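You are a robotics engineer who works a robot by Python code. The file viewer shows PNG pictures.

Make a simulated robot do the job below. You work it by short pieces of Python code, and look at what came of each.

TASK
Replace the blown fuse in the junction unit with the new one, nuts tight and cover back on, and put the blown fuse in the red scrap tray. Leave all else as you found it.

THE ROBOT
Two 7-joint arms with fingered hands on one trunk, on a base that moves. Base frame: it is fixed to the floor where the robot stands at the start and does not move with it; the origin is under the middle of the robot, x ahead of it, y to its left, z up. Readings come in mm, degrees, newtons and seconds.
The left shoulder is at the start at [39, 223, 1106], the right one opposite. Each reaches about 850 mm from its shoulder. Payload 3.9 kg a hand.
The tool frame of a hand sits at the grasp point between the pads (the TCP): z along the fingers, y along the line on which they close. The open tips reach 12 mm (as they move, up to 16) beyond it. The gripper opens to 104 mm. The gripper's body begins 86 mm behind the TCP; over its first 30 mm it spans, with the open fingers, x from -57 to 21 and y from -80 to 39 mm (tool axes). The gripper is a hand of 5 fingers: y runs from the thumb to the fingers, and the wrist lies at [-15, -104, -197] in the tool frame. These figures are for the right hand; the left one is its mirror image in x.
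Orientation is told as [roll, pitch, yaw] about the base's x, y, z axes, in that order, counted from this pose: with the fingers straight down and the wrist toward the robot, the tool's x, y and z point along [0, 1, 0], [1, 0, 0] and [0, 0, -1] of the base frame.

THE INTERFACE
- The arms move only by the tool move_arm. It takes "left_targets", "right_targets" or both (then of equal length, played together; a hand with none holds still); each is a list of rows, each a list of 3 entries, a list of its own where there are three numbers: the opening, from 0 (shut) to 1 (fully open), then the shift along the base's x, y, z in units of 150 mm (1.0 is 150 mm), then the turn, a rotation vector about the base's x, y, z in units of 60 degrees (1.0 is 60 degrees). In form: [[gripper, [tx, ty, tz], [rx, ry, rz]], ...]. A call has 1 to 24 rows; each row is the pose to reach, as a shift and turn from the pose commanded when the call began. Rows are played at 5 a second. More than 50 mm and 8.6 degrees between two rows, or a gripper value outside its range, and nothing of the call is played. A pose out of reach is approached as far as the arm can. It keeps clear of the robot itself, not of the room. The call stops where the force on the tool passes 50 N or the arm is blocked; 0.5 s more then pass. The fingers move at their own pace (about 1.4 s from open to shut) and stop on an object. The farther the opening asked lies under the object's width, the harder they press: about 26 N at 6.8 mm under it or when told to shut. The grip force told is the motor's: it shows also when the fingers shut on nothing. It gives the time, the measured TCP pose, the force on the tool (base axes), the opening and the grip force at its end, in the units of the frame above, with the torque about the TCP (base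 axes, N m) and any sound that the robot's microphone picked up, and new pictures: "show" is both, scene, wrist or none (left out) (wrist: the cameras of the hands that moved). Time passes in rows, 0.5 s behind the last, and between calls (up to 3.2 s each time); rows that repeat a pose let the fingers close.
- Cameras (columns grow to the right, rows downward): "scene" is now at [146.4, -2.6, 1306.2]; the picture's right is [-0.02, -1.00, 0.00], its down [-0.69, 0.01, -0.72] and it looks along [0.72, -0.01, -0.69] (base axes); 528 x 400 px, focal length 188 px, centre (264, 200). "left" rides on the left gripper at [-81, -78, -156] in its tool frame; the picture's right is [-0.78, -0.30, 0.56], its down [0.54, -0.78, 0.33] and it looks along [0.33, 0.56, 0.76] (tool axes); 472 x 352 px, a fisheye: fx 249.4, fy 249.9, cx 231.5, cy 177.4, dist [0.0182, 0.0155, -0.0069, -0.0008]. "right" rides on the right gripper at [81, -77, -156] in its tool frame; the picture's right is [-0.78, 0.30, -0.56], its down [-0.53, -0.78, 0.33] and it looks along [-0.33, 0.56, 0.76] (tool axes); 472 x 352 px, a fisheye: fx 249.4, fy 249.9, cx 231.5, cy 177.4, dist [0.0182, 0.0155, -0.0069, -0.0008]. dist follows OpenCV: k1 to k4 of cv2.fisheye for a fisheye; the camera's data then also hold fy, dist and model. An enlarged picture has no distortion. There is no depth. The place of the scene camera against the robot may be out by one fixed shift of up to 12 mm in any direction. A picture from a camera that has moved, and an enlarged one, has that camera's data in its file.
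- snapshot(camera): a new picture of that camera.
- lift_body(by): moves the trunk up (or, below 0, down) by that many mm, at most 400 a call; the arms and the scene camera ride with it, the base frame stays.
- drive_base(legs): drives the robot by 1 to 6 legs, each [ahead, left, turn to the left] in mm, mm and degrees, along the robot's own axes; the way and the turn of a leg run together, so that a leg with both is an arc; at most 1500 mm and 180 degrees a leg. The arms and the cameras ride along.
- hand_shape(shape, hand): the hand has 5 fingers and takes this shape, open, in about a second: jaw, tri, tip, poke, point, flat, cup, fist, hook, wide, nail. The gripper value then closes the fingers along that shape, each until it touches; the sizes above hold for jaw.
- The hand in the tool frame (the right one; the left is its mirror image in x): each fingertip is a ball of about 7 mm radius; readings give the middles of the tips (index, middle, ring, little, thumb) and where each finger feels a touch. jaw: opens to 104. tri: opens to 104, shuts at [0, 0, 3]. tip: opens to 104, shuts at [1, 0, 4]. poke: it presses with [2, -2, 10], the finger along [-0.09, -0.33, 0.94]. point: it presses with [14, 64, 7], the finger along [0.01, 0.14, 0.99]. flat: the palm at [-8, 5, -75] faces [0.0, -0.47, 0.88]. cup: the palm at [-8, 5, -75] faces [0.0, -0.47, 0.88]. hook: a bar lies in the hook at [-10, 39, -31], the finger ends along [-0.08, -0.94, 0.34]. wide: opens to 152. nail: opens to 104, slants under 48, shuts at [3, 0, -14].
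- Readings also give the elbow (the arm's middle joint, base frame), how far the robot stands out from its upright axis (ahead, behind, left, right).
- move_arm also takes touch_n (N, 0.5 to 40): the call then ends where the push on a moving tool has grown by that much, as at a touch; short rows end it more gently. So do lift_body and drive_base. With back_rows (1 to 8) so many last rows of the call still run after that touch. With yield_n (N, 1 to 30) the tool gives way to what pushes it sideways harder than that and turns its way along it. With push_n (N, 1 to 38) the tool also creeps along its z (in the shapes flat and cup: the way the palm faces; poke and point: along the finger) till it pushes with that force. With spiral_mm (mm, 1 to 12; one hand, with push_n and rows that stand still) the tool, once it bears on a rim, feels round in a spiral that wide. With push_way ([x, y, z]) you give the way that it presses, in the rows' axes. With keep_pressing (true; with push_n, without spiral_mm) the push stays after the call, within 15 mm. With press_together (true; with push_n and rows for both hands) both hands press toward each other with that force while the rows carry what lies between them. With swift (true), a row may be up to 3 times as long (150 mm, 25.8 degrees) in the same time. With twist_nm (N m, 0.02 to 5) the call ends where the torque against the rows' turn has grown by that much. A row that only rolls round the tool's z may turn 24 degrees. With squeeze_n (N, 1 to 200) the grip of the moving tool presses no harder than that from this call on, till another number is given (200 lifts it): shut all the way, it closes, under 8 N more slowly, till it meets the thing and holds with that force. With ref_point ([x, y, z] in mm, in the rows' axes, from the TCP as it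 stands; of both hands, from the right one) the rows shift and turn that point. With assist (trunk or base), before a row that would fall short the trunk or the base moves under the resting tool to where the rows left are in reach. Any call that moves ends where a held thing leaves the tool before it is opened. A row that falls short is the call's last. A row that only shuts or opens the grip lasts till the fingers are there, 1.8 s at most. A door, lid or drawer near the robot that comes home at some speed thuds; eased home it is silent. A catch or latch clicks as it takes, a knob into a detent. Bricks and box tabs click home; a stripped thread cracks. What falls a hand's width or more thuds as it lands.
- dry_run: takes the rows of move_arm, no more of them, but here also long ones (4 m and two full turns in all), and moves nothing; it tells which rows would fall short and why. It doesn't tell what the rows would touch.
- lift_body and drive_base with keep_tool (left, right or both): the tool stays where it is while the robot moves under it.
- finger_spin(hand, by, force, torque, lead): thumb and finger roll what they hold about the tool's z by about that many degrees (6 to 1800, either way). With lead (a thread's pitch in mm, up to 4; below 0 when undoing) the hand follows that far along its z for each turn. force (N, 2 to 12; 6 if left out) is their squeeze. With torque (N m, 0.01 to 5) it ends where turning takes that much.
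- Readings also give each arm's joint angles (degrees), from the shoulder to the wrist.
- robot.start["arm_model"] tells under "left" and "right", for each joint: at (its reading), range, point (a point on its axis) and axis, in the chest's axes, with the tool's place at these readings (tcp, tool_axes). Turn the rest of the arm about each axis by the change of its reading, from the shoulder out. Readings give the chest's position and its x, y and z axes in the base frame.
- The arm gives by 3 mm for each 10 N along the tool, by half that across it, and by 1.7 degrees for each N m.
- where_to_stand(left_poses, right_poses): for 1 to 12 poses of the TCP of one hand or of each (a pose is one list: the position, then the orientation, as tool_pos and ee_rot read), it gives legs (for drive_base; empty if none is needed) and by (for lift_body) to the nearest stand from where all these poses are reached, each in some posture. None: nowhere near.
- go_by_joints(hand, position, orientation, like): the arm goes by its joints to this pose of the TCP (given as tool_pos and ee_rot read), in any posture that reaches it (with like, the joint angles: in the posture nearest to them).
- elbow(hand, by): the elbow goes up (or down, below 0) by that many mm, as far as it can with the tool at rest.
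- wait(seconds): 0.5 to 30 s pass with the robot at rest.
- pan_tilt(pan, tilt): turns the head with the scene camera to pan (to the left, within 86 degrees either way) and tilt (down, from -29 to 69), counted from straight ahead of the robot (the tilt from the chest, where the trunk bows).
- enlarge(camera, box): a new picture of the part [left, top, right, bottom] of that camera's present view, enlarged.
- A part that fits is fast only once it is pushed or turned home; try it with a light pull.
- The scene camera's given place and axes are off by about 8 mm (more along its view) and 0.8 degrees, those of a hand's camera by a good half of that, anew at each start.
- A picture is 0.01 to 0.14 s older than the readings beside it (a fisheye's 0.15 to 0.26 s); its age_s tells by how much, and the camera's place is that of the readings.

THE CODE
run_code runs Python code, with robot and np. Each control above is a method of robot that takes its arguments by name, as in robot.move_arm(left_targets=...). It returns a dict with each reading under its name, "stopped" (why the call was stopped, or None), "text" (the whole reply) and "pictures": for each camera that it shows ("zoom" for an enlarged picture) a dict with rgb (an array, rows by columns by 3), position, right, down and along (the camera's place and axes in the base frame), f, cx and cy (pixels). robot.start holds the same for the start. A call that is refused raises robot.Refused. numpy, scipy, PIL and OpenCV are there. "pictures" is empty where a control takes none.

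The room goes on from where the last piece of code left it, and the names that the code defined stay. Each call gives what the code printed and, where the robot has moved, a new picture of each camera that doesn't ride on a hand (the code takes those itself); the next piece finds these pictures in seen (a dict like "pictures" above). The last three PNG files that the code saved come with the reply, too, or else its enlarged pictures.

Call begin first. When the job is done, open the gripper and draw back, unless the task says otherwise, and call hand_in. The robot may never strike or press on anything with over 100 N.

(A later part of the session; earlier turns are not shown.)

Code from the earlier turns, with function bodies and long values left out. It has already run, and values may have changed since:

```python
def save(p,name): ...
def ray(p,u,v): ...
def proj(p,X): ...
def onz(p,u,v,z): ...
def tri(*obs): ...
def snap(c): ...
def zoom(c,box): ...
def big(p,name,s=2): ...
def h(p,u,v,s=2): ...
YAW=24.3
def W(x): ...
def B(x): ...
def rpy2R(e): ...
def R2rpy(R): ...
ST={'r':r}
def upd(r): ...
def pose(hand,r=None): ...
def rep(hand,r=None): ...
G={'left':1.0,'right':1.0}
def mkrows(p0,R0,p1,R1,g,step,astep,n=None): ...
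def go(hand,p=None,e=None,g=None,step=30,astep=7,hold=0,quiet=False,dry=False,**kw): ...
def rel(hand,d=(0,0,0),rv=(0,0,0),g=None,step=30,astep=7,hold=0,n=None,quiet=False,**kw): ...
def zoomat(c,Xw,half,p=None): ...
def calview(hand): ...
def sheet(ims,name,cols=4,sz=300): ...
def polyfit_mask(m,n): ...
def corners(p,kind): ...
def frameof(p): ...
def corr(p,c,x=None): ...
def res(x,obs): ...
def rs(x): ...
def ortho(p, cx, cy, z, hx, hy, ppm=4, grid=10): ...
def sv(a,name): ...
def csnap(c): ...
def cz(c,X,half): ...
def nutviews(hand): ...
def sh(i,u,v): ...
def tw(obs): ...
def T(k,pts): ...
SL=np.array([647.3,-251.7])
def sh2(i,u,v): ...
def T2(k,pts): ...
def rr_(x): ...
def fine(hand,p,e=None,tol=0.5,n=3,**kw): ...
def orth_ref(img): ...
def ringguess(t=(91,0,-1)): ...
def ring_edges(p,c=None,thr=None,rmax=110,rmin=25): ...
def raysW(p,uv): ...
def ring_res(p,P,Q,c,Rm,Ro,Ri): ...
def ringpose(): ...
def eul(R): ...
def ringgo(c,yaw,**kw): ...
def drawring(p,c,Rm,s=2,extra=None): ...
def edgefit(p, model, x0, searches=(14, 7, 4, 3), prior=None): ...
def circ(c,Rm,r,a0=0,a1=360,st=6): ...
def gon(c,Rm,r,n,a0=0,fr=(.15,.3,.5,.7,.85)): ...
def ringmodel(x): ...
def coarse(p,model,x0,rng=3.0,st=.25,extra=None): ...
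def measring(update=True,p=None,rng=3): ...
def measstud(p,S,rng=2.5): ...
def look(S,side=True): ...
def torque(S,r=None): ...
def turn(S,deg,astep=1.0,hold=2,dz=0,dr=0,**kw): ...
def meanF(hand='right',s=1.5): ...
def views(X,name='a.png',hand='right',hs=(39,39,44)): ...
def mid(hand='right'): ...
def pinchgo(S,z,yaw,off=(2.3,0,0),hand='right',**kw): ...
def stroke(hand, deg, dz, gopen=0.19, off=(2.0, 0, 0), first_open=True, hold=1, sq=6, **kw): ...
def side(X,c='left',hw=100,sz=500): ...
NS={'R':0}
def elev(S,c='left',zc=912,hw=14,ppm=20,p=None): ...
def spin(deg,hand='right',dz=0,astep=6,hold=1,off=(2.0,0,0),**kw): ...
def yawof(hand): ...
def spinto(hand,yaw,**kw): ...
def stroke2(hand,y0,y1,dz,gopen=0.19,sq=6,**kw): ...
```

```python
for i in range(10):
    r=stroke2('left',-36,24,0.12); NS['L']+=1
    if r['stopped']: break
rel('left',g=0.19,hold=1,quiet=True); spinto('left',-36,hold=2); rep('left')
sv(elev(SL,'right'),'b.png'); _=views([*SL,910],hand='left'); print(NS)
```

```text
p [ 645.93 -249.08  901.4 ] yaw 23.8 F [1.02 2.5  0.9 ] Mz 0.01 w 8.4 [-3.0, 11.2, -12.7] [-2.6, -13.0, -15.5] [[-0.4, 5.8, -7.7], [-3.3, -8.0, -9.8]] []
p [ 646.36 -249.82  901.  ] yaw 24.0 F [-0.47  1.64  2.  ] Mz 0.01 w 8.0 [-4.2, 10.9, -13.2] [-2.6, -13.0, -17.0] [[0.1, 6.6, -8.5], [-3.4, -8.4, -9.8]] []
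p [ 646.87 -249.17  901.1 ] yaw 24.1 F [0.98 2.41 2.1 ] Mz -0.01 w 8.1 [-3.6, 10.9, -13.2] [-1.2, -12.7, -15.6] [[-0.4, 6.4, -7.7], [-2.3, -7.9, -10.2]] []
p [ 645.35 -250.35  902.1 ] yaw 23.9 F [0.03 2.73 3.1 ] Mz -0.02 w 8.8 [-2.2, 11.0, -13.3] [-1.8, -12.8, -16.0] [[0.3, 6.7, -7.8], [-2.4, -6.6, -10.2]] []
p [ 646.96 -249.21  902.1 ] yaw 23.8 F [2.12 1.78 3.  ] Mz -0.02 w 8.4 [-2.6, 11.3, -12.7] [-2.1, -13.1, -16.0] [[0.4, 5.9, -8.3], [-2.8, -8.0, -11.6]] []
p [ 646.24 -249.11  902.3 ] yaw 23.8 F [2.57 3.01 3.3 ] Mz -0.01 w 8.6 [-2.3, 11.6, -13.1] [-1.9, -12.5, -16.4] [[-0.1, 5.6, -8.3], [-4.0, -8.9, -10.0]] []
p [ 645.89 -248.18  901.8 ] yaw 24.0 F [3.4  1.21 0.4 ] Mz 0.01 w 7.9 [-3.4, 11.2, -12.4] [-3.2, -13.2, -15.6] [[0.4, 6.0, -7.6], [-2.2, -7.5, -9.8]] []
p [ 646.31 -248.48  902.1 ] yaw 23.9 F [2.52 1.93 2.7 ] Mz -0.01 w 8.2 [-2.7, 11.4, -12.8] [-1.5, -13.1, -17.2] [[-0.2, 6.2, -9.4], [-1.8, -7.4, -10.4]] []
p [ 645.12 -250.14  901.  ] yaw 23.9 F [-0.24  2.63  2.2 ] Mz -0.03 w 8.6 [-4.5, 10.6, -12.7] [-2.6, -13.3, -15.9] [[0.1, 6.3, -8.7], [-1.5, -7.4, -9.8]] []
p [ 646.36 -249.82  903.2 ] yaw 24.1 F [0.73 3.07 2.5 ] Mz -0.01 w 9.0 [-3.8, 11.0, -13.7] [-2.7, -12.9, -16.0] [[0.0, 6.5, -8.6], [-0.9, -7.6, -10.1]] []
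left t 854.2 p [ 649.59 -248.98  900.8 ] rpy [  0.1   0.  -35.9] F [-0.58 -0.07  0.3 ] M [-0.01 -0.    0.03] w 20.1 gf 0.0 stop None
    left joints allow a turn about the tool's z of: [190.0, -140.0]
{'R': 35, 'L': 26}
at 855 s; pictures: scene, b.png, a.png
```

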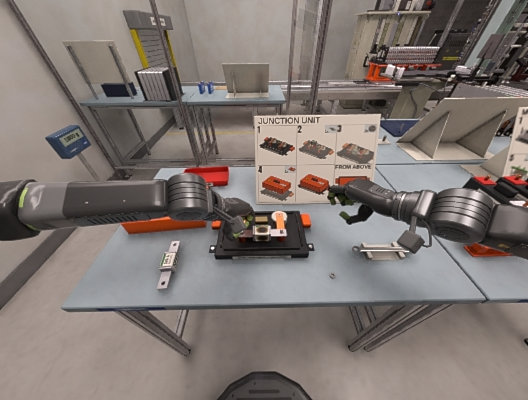

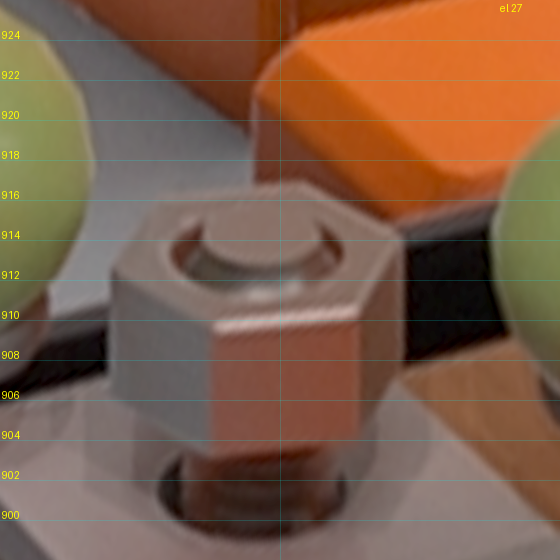

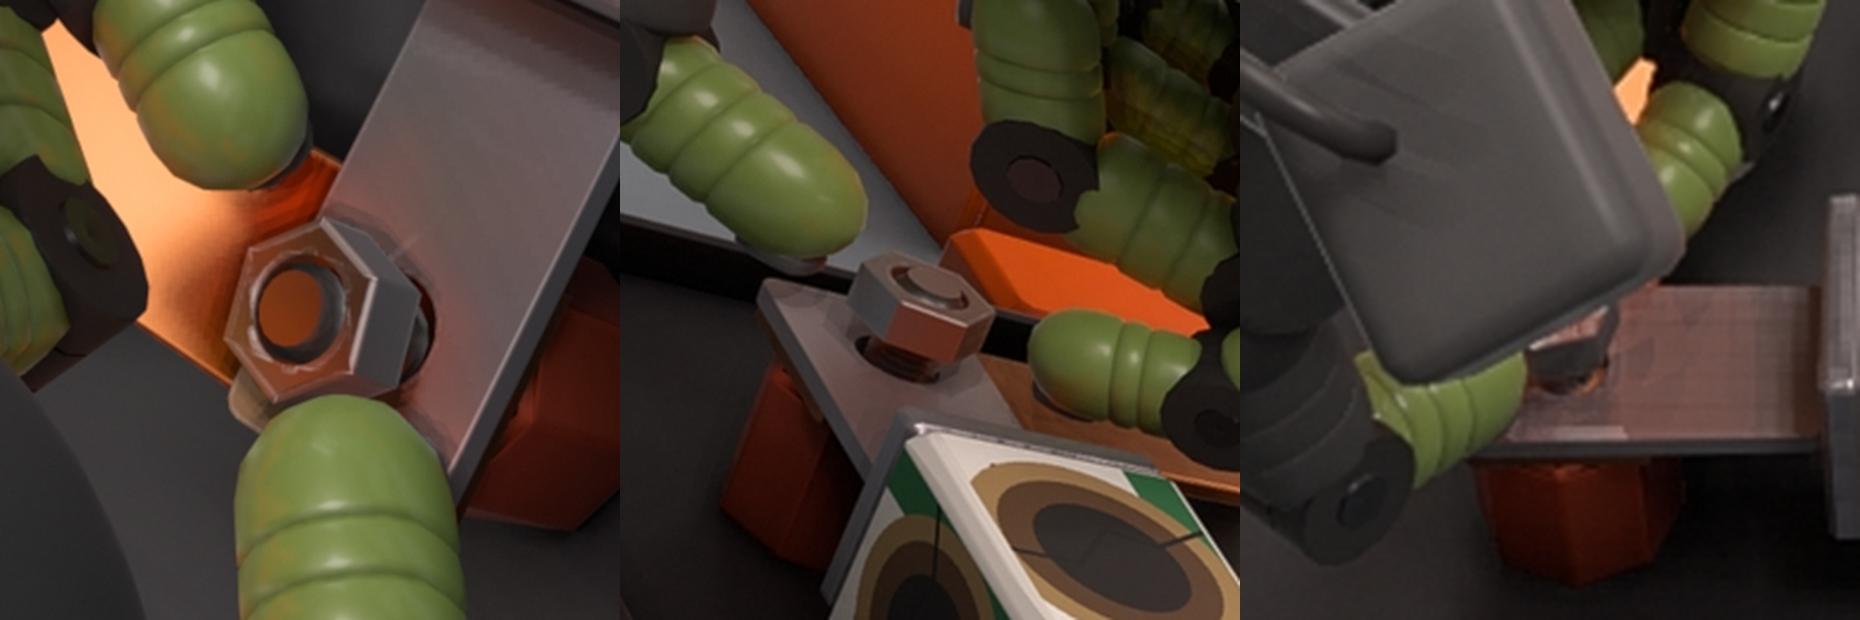

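```python
def pinch2(hand,S,z,yaw,pitch=-5,ox=1.5,oy=-0.8,**kw):
    # z: height of the nails' lower edge (tool z=-6.3)
    R=rpy2R([0,pitch,yaw]); o=np.array([ox if hand=='right' else -ox,oy,-6.3])
    return go(hand,np.r_[S,z]-R@o,R,**kw)
pinch2('left',SL+[0.3,0.8],906.8,-40,step=1.5,astep=3,hold=2)
rel('left',g=0.0,hold=3,squeeze_n=5); print(ST['r']['left_fingertips'])
ims=[elev(SL,'right')]
rel('left',[0,0,4],step=0.8,hold=3); ims.append(elev(SL,'right'))
sv(np.hstack(ims),'a.png')
```

```text
left t 855.8 p [ 647.79 -250.79  901.  ] rpy [ -0.1  -5.1 -39.8] F [ 0.46 -0.43  0.  ] M [-0.03 -0.03 -0.01] w 20.1 gf 0.1 stop None
    left joints allow a turn about the tool's z of: [190.0, -140.0]
left t 857.5 p [ 647.78 -250.57  901.5 ] rpy [ -0.2  -5.1 -39.8] F [ 0.36 -0.16  2.7 ] M [ 0.04  0.01 -0.02] w 8.4 gf 4.8 stop None
    left_touch: [[-1.0, 4.9, -9.0], -, -, -, [-0.5, -8.1, -8.8]]
    left joints allow a turn about the tool's z of: [190.0, -140.0]
[[-3.2, 11.0, -13.3], [8.5, -2.8, -55.9], [25.0, -6.9, -61.8], [36.5, -7.7, -67.8], [-2.3, -12.5, -15.7]]
left t 859.2 p [ 649.   -253.21  904.7 ] rpy [ -0.2  -5.1 -39.8] F [-0.33  0.48  0.4 ] M [-0.02 -0.   -0.02] w 8.1 gf 5.4 stop None
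    left_touch: [[0.0, 5.2, -9.3], -, -, -, [0.0, -8.5, -9.5]]
    left joints allow a turn about the tool's z of: [190.0, -140.0]
at 859 s; pictures: scene, a.png
```

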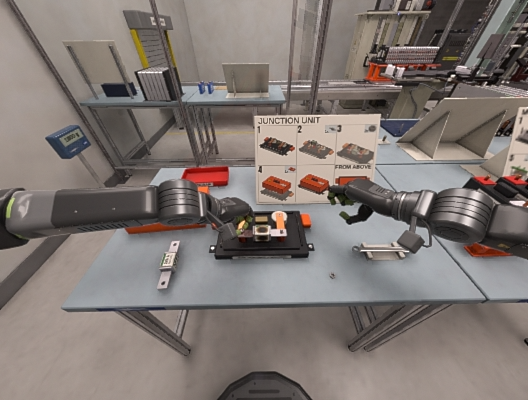

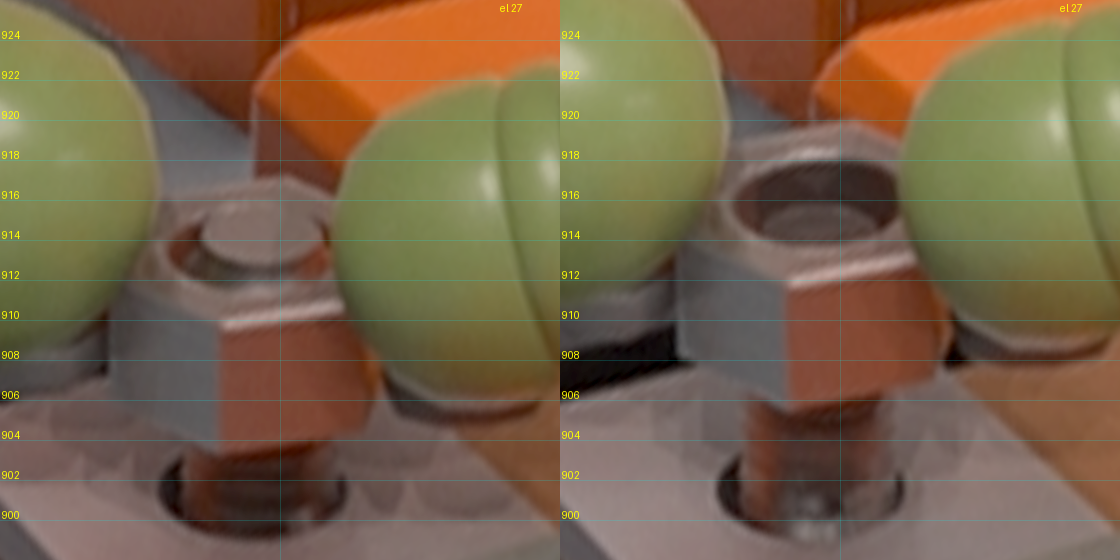

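```python
rel('left',[0,0,11],step=1.5,hold=2)
a=elev(SL,'right',zc=920)
rel('left',[0,0,15],step=5,quiet=True)
PL=np.array([535,-215.])
pinch2('left',PL,935,-20,step=12,astep=3)
pinch2('left',PL,864,-20,step=8)
r=rel('left',[0,0,-19],step=1,touch_n=2.5)
sv(a,'b.png'); _=views([*PL,853],hand='left')
```

```text
left t 861.3 p [ 647.5  -251.43  914.7 ] rpy [ -0.1  -5.1 -39.8] F [0.28 0.86 0.8 ] M [-0.04 -0.01 -0.02] w 7.6 gf 4.7 stop None
    left_touch: [[0.0, 5.1, -8.3], -, -, -, [0.8, -8.0, -8.0]]
    left joints allow a turn about the tool's z of: [190.0, -140.0]
left t 864.7 p [ 538.28 -213.64  928.4 ] rpy [ -0.1  -5.2 -20. ] F [-0.12 -0.27 -0.1 ] M [-0.   -0.01  0.03] w 7.6 gf 4.6 stop None
    left_touch: [[1.3, 5.1, -8.1], -, -, -, [1.3, -8.4, -7.5]]
    left joints allow a turn about the tool's z of: [250.0, -90.0]
left t 866.9 p [ 534.79 -214.8   857.4 ] rpy [ -0.   -5.1 -20.2] F [ 0.66  0.25 -0.9 ] M [-0.02 -0.   -0.04] w 8.3 gf 5.4 stop None
    left_touch: [[0.3, 5.3, -8.5], -, -, -, [0.8, -8.4, -7.7]]
    left joints allow a turn about the tool's z of: [50.0, -90.0]
left t 870.2 p [ 535.33 -213.84  847.4 ] rpy [ -0.   -5.1 -20.2] F [-0.52 -0.42  0.6 ] M [ 0.03 -0.01  0.  ] w 8.8 gf 4.7 stop stopped in row 14 (left hand): the force on the tool changed by as much as was asked; the commanded pose now lies on the row's line, as far along as the tool got
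    left_touch: [[-0.5, 4.7, -9.1], -, -, -, [-0.5, -7.4, -9.2]]
    left joints allow a turn about the tool's z of: [50.0, -90.0]
    stopped in row 14 (left hand): the force on the tool changed by as much as was asked; the commanded pose now lies on the row's line, as far along as the tool got
at 871 s; pictures: scene, b.png, a.png
```

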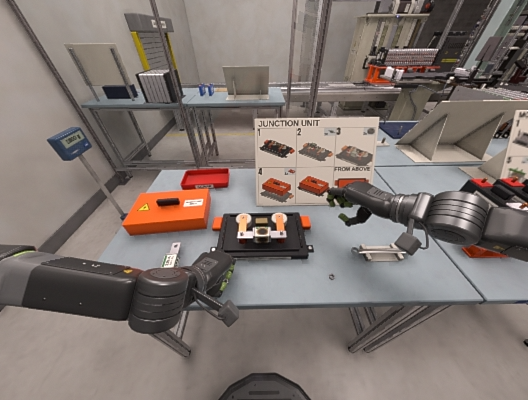

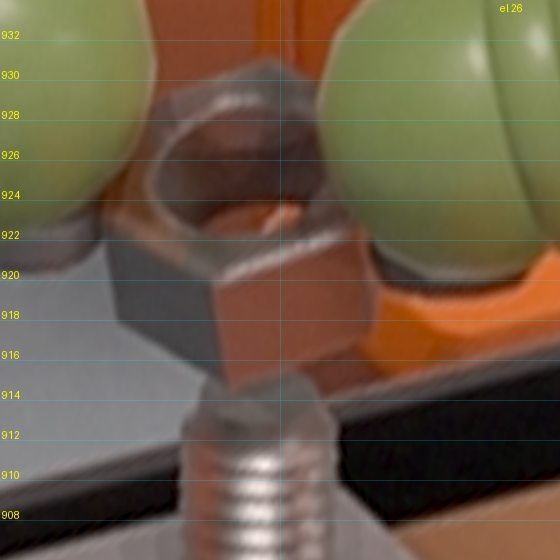

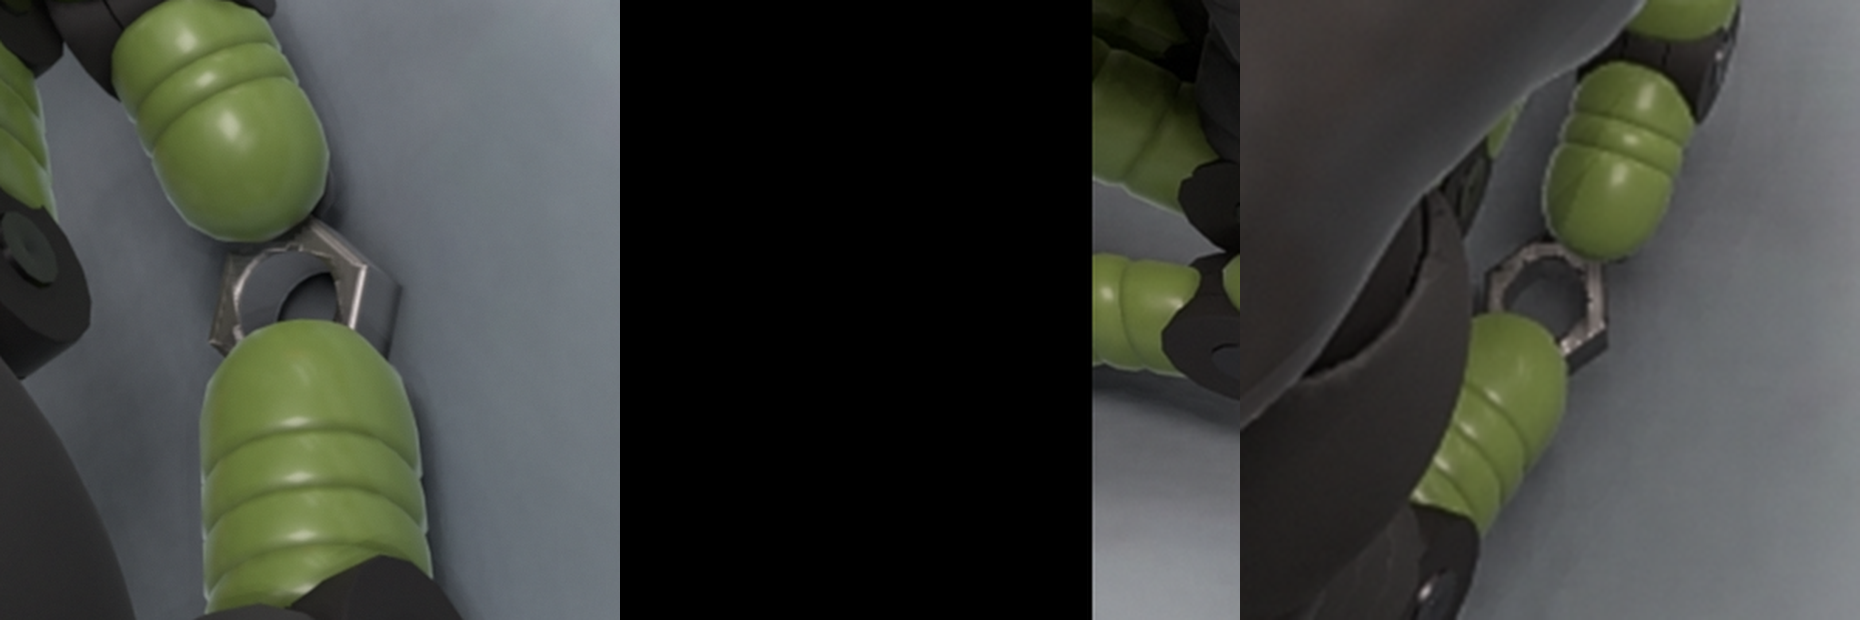

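```python
rel('left',g=0.2,hold=2,quiet=True)
rel('left',[0,0,25],step=5,quiet=True)
upd(robot.wait(seconds=.5)); pL=cz('left',[*PL,853],39)
rel('left',[0,0,100],step=20,quiet=True)
r=upd(robot.hand_shape(shape='tri',hand='left')); G['left']=1.0
go('left',[650,-200,1000],[0,15,0],g=0.6,step=20); upd(robot.wait(seconds=.5))
FC=np.array([647.6,-307.7,901])
a=cz('left',FC,70); b=cz('scene',FC,44); c=cz('right',FC,60)
sv(np.vstack([ortho(a,655,-307.7,918,40,80,7,10),ortho(b,655,-307.7,918,40,80,7,10)]),'a.png')
t=cz('scene',[1010,-80,860],44); sv(ortho(t,1010,-80,880,90,130,4,20),'b.png')
sv(np.hstack([ortho(pL,*PL,856,16,16,14.75,5),c['rgb']]),'c.png')
```

```text
left t 878.7 p [ 649.64 -201.49  999.9 ] rpy [ 0.2 15.4  0.1] F [-0.58 -0.07  0.3 ] M [ 0.   -0.01  0.05] w 63.1 gf 0.1 stop None
    left joints allow a turn about the tool's z of: [140.0, -120.0]
at 879 s; pictures: scene, a.png, b.png, c.png
```

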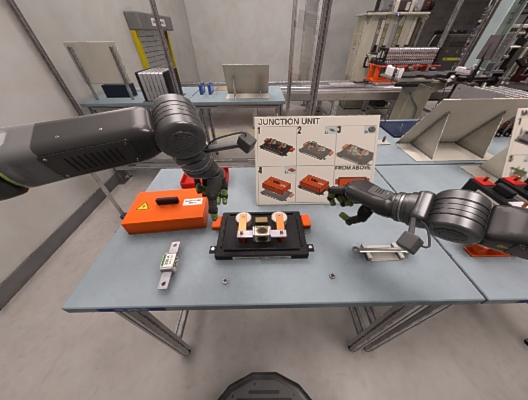

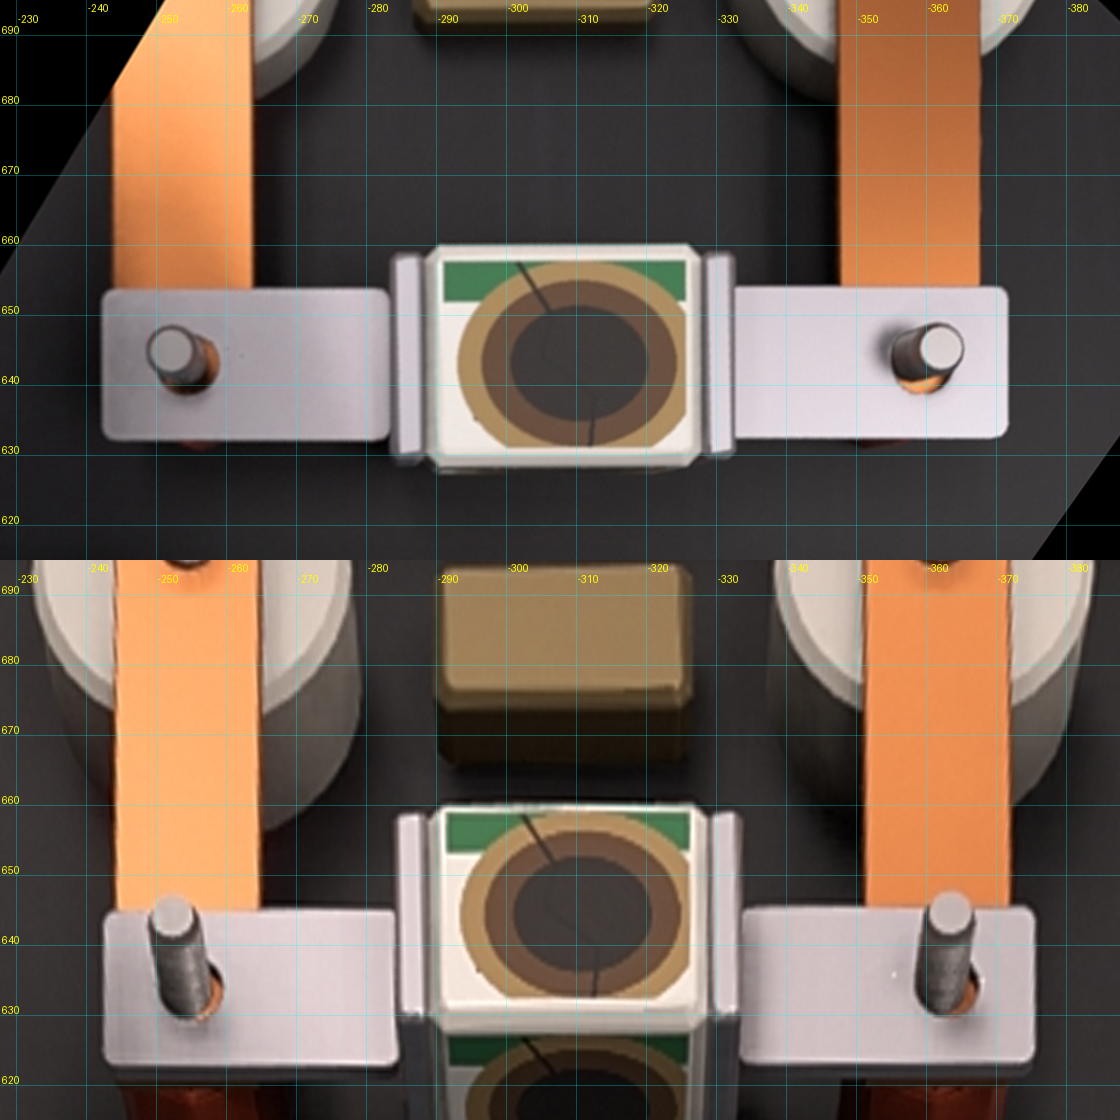

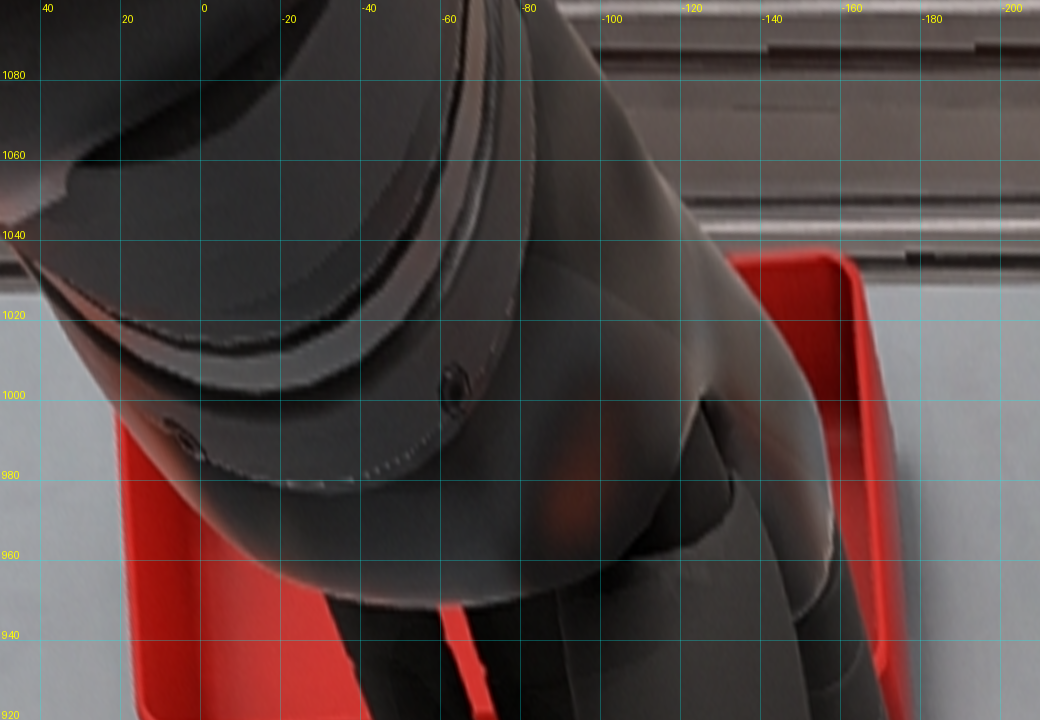

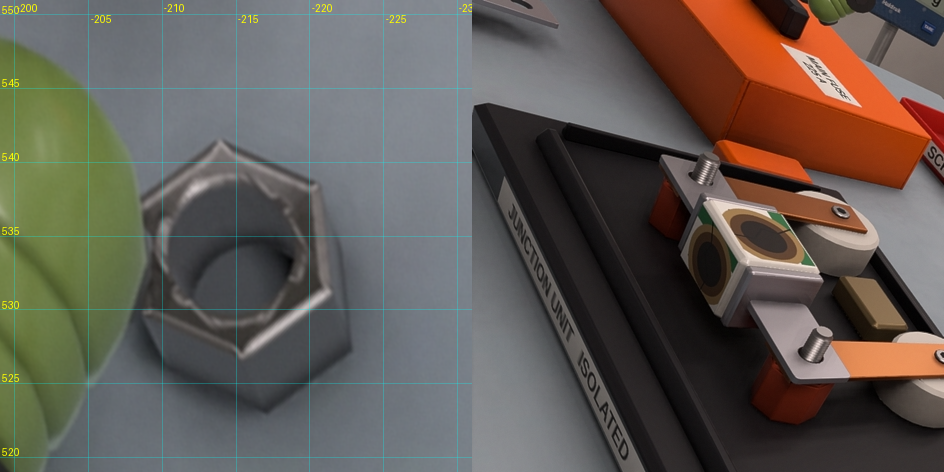

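```python
go('left',[646.3,-308.2,950],[0,0,0],g=0.5,step=20)
go('left',[646.3,-308.2,905],[0,0,0],step=4,touch_n=3)
rel('left',g=0.0,hold=2,squeeze_n=18); print(ST['r']['left_fingertips'])
OLD_GRIP=pose('left')
_=views(FC,hand='left',hs=(80,70,60))
```

```text
left t 880.8 p [ 646.15 -307.88  949.4 ] rpy [-0.2  0.1  0.1] F [ 0.76 -0.01  1.2 ] M [-0.    0.02  0.01] w 52.9 gf 0.1 stop None
    left joints allow a turn about the tool's z of: [220.0, -110.0]
left t 883.6 p [ 645.47 -308.67  904.6 ] rpy [-0.  -0.1 -0. ] F [ 0.26  0.1  -0.2 ] M [0.02 0.   0.  ] w 52.9 gf 0.0 stop None
    left joints allow a turn about the tool's z of: [220.0, -110.0]
left t 885.6 p [ 645.68 -308.43  907.3 ] rpy [ 0.  -0.2  0.1] F [ 1.   -0.45  1.3 ] M [-0.03 -0.03  0.02] w 25.4 gf 18.6 stop None
    left_touch: [[-8.0, 14.5, 4.0], [8.2, 14.5, 4.4], -, -, [-0.6, -17.0, 3.5]]
    left joints allow a turn about the tool's z of: [220.0, -110.0]
[[-7.1, 19.7, 4.2], [8.3, 20.1, 4.5], [25.0, -6.8, -62.9], [36.0, -7.0, -68.4], [0.2, -22.2, 3.7]]
at 886 s; pictures: scene, a.png
```

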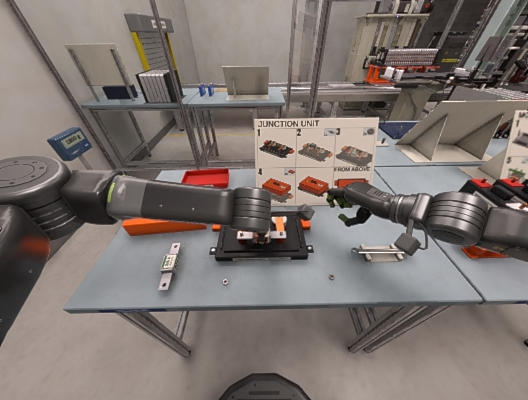

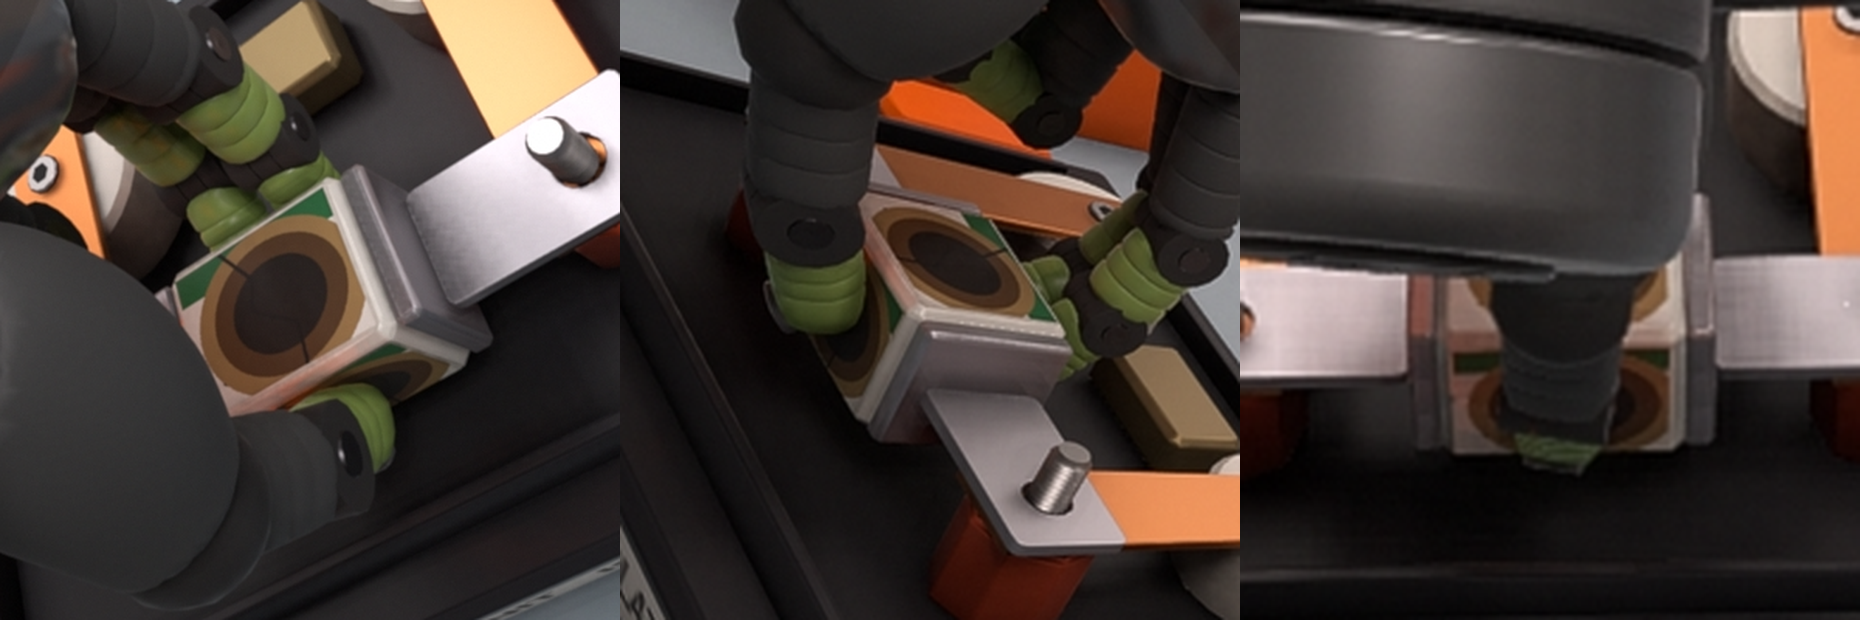

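```python
rel('left',[0.5,0,8],step=1,touch_n=6,hold=1)
a=cz('right',FC,60)
r=rel('left',[0,0,14],step=1.5,touch_n=6,hold=1)
b=cz('right',FC,60)
sv(np.hstack([a['rgb'],b['rgb']]),'a.png')
t=cz('scene',[980,-74,860],44); sv(ortho(t,980,-74,878,90,130,4,20),'b.png')
go('left',[980,-74,930],[0,0,5],dry=True)
print(robot.where_to_stand(left_poses=[list(B([980,-74,872]))+[0,0,YAW+5],list(B([980,-74,990]))+[0,0,YAW+5]])['text'])
```

```text
left t 888.3 p [ 647.16 -307.35  912.9 ] rpy [ 0.  -0.1  0.1] F [ 0.32  0.95 -1.8 ] M [0.   0.01 0.  ] w 24.6 gf 17.8 stop None
    left_touch: [[-8.3, 14.8, 4.0], [8.3, 14.4, 4.3], -, -, [-0.3, -16.7, 2.8]]
    left joints allow a turn about the tool's z of: [220.0, -110.0]
left t 890.9 p [ 645.68 -308.43  926.9 ] rpy [-0.  -0.1 -0. ] F [-0.01  0.22 -1.  ] M [0.   0.03 0.04] w 24.6 gf 17.6 stop None
    left_touch: [[-7.6, 15.3, 3.5], [9.2, 14.9, 3.5], -, -, [0.2, -17.4, 3.0]]
    left joints allow a turn about the tool's z of: [220.0, -110.0]
left hand would fall short: row 13, 14 (row 13: the arm is stretched; short by 27.0 mm and 0.0 degrees; the last pose is in reach with the trunk moved by -200.0 mm; with assist the robot looks for a place from which the rows are in reach)
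left fingertips at the last pose, as now bent (base frame): [[945.0, 339.0, 927.0], [938.0, 353.0, 927.0], [907.0, 356.0, 996.0], [902.0, 366.0, 1001.0], [905.0, 326.0, 928.0]]
legs: [[225.0, 0.0, 0.0]]
by: 0.0
at 891 s; pictures: scene, a.png, b.png
```

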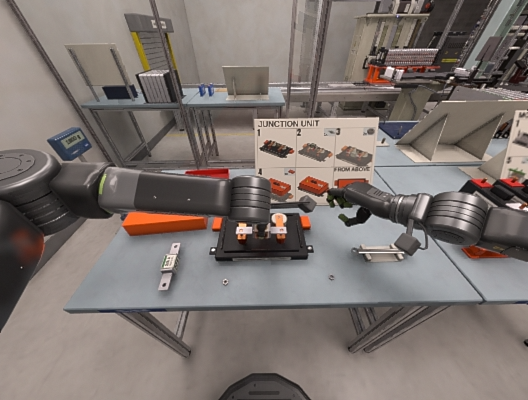

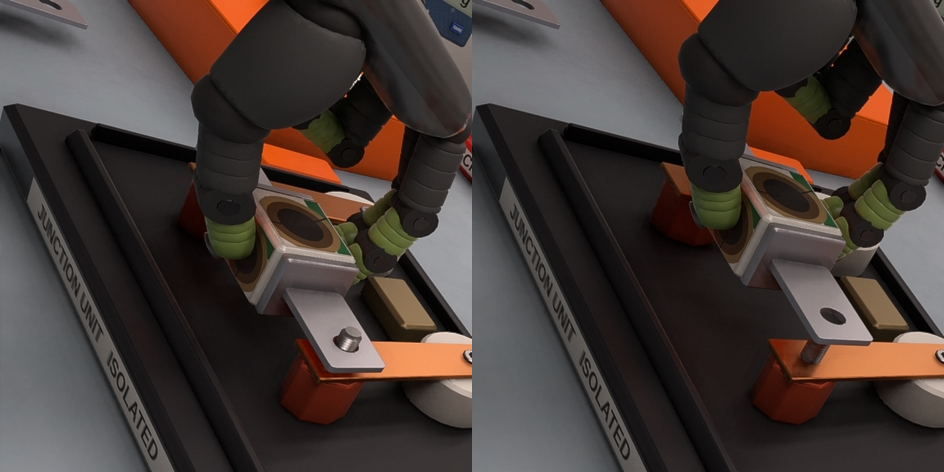

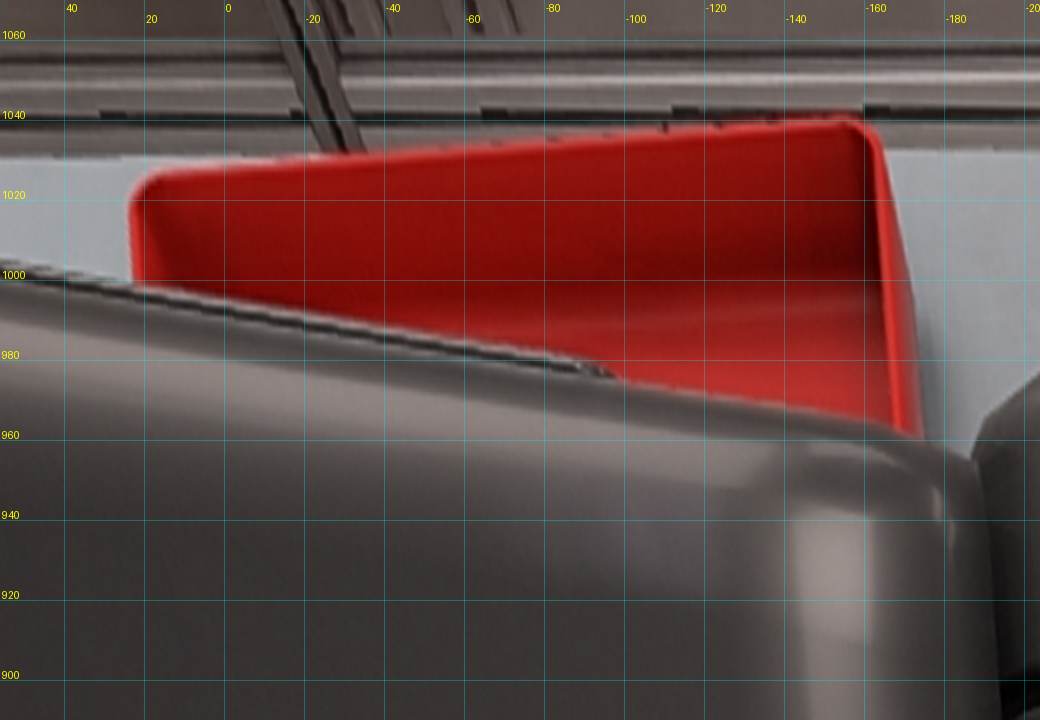

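```python
rel('left',[0,0,70],step=15,quiet=True)
go('left',[760,-90,1000],[0,0,5],step=20,quiet=True)
go('right',[590,-540,1000],[0,-30,40],step=20,quiet=True)
r=upd(robot.drive_base(legs=[[80,0,0]])); rep('left'); print(r['robot x, y, heading'],r['stopped'])
go('left',[975,-74,960],[0,0,5],step=20)
upd(robot.wait(seconds=.5))
a=csnap('left'); big(a,'b.png'); sv(ortho(a,980,-74,878,90,130,4,20),'a.png')
```

```text
left t 899.0 p [838.61 -88.66 998.6 ] rpy [ 0.2 -0.2  4.9] F [-0.27  0.12 -1.4 ] M [-0.01 -0.02  0.  ] w 24.5 gf 18.0 stop None
    left_touch: [[-8.4, 15.0, 3.8], [9.4, 14.4, 3.4], -, -, [0.3, -17.0, 3.5]]
[353.8, -179.9, 24.4] None
left t 901.1 p [977.66 -74.74 959.8 ] rpy [0.1 0.1 4.9] F [ 0.02  0.54 -1.4 ] M [-0.03  0.   -0.03] w 24.6 gf 17.8 stop None
    left_touch: [[-8.8, 15.3, 3.6], [9.2, 14.3, 2.8], -, -, [-0.9, -17.0, 2.8]]
    left joints allow a turn about the tool's z of: [40.0, -50.0]
at 902 s; pictures: scene, b.png, a.png
```

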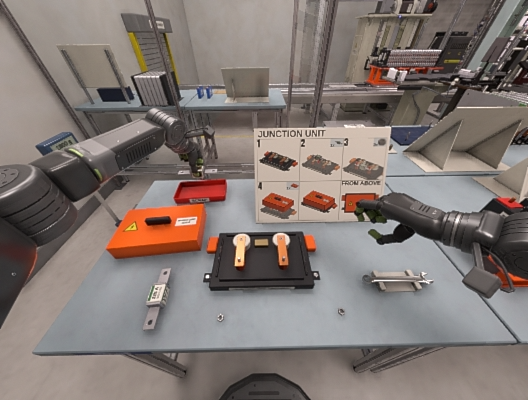

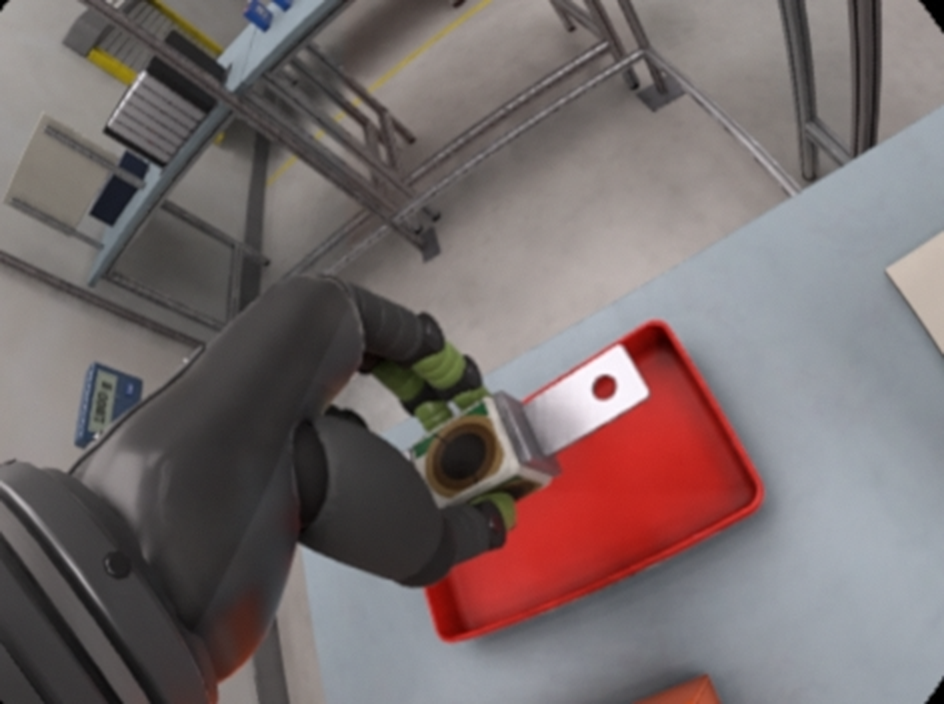

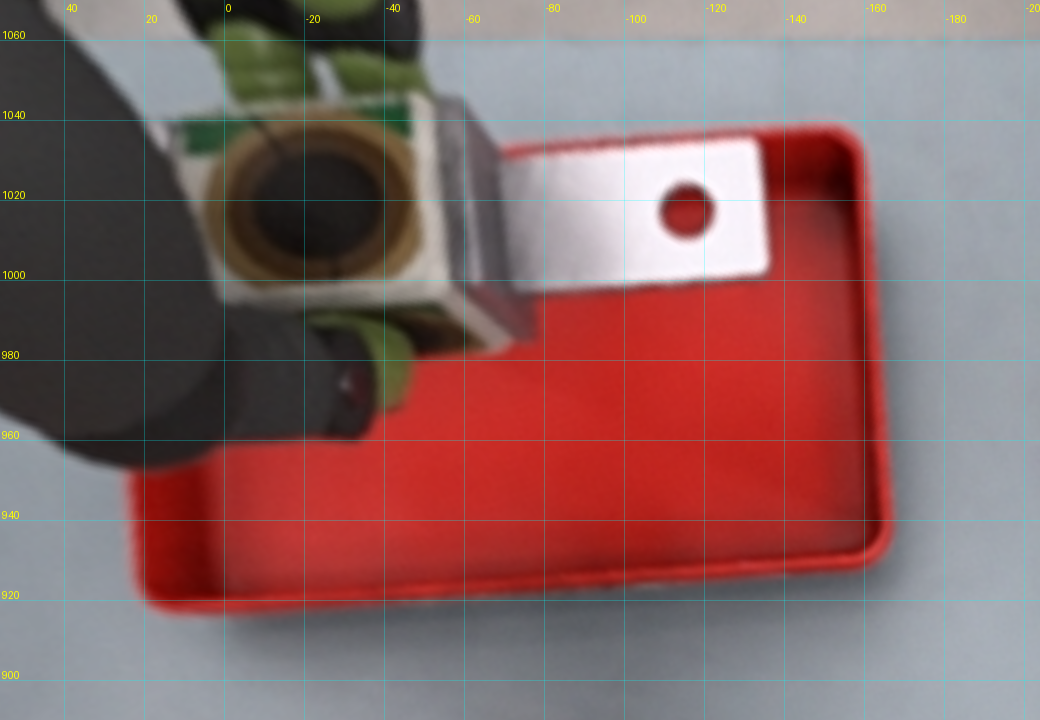

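```python
go('left',[973,-70,895],[0,0,4],step=10,touch_n=4)
r=rel('left',[0,0,-28],step=1.5,touch_n=3)
F,M=meanF('left'); print(F)
big(csnap('left'),'a.png')
```

```text
left t 904.8 p [973.28 -70.35 896.6 ] rpy [-0.4  0.   4. ] F [ 0.18 -0.08 -2.1 ] M [-0.04  0.02  0.01] w 24.6 gf 18.2 stop None
    left_touch: [[-9.0, 15.2, 4.2], [9.2, 15.6, 3.2], -, -, [-0.3, -16.7, 3.1]]
    left joints allow a turn about the tool's z of: [40.0, -50.0]
left t 908.7 p [972.52 -70.34 874.8 ] rpy [-0.4 -0.1  4. ] F [-0.19  0.31  0.9 ] M [-0.    0.01 -0.01] w 24.6 gf 18.0 stop stopped in row 17 (left hand): the force on the tool changed by as much as was asked; the commanded pose now lies on the row's line, as far along as the tool got
    left_touch: [[-9.1, 15.3, 3.7], [7.8, 14.8, 3.0], -, -, [-0.5, -16.7, 3.1]]
    left joints allow a turn about the tool's z of: [30.0, -50.0]
    stopped in row 17 (left hand): the force on the tool changed by as much as was asked; the commanded pose now lies on the row's line, as far along as the tool got
[ 0.11 -0.49  0.3 ]
at 910 s; pictures: scene, a.png
```

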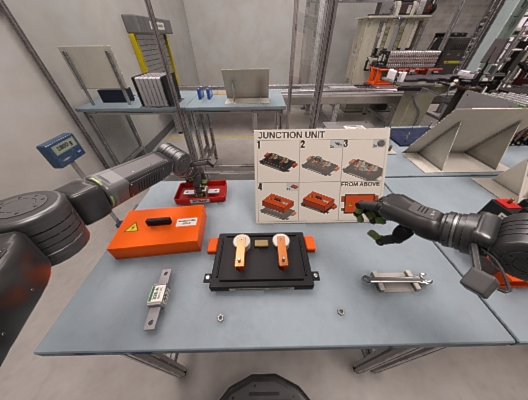

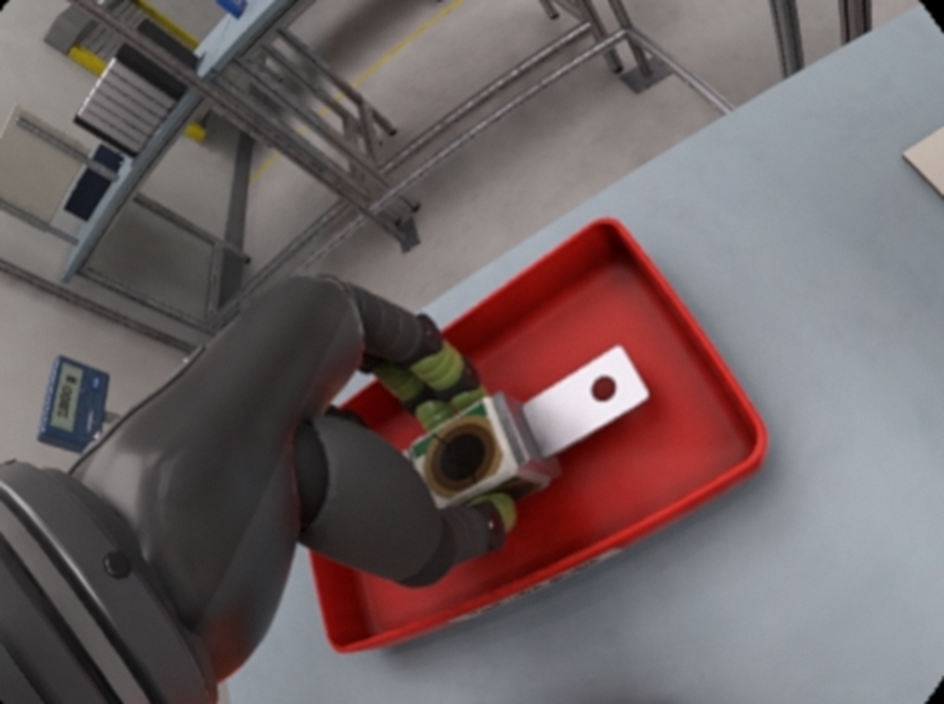

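```python
rel('left',g=0.44,hold=1,quiet=True)
rel('left',[0,0,90],step=10,quiet=True)
upd(robot.wait(seconds=.5)); big(csnap('left'),'c.png')
go('left',[760,-60,1010],[0,0,0],step=25,quiet=True)
r=upd(robot.drive_base(legs=[[-80,0,0]])); print(r['robot x, y, heading'],r['stopped'])
go('left',[600,30,980],[0,10,0],step=25); upd(robot.wait(seconds=.5))
NF=np.array([575,-63,867.])
a=cz('left',NF,85); b=cz('scene',NF,50)
sv(np.hstack([ortho(a,575,-63,867.5,80,40,7,10),ortho(b,575,-63,867.5,80,40,7,10)]),'a.png')
```

```text
[282.8, -211.4, 24.5] None
left t 921.2 p [600.33  30.23 980.4 ] rpy [0.  9.8 0.2] F [-0.19  0.31 -0.4 ] M [0. 0. 0.] w 45.3 gf 0.2 stop None
    left joints allow a turn about the tool's z of: [190.0, -150.0]
at 922 s; pictures: scene, c.png, a.png
```

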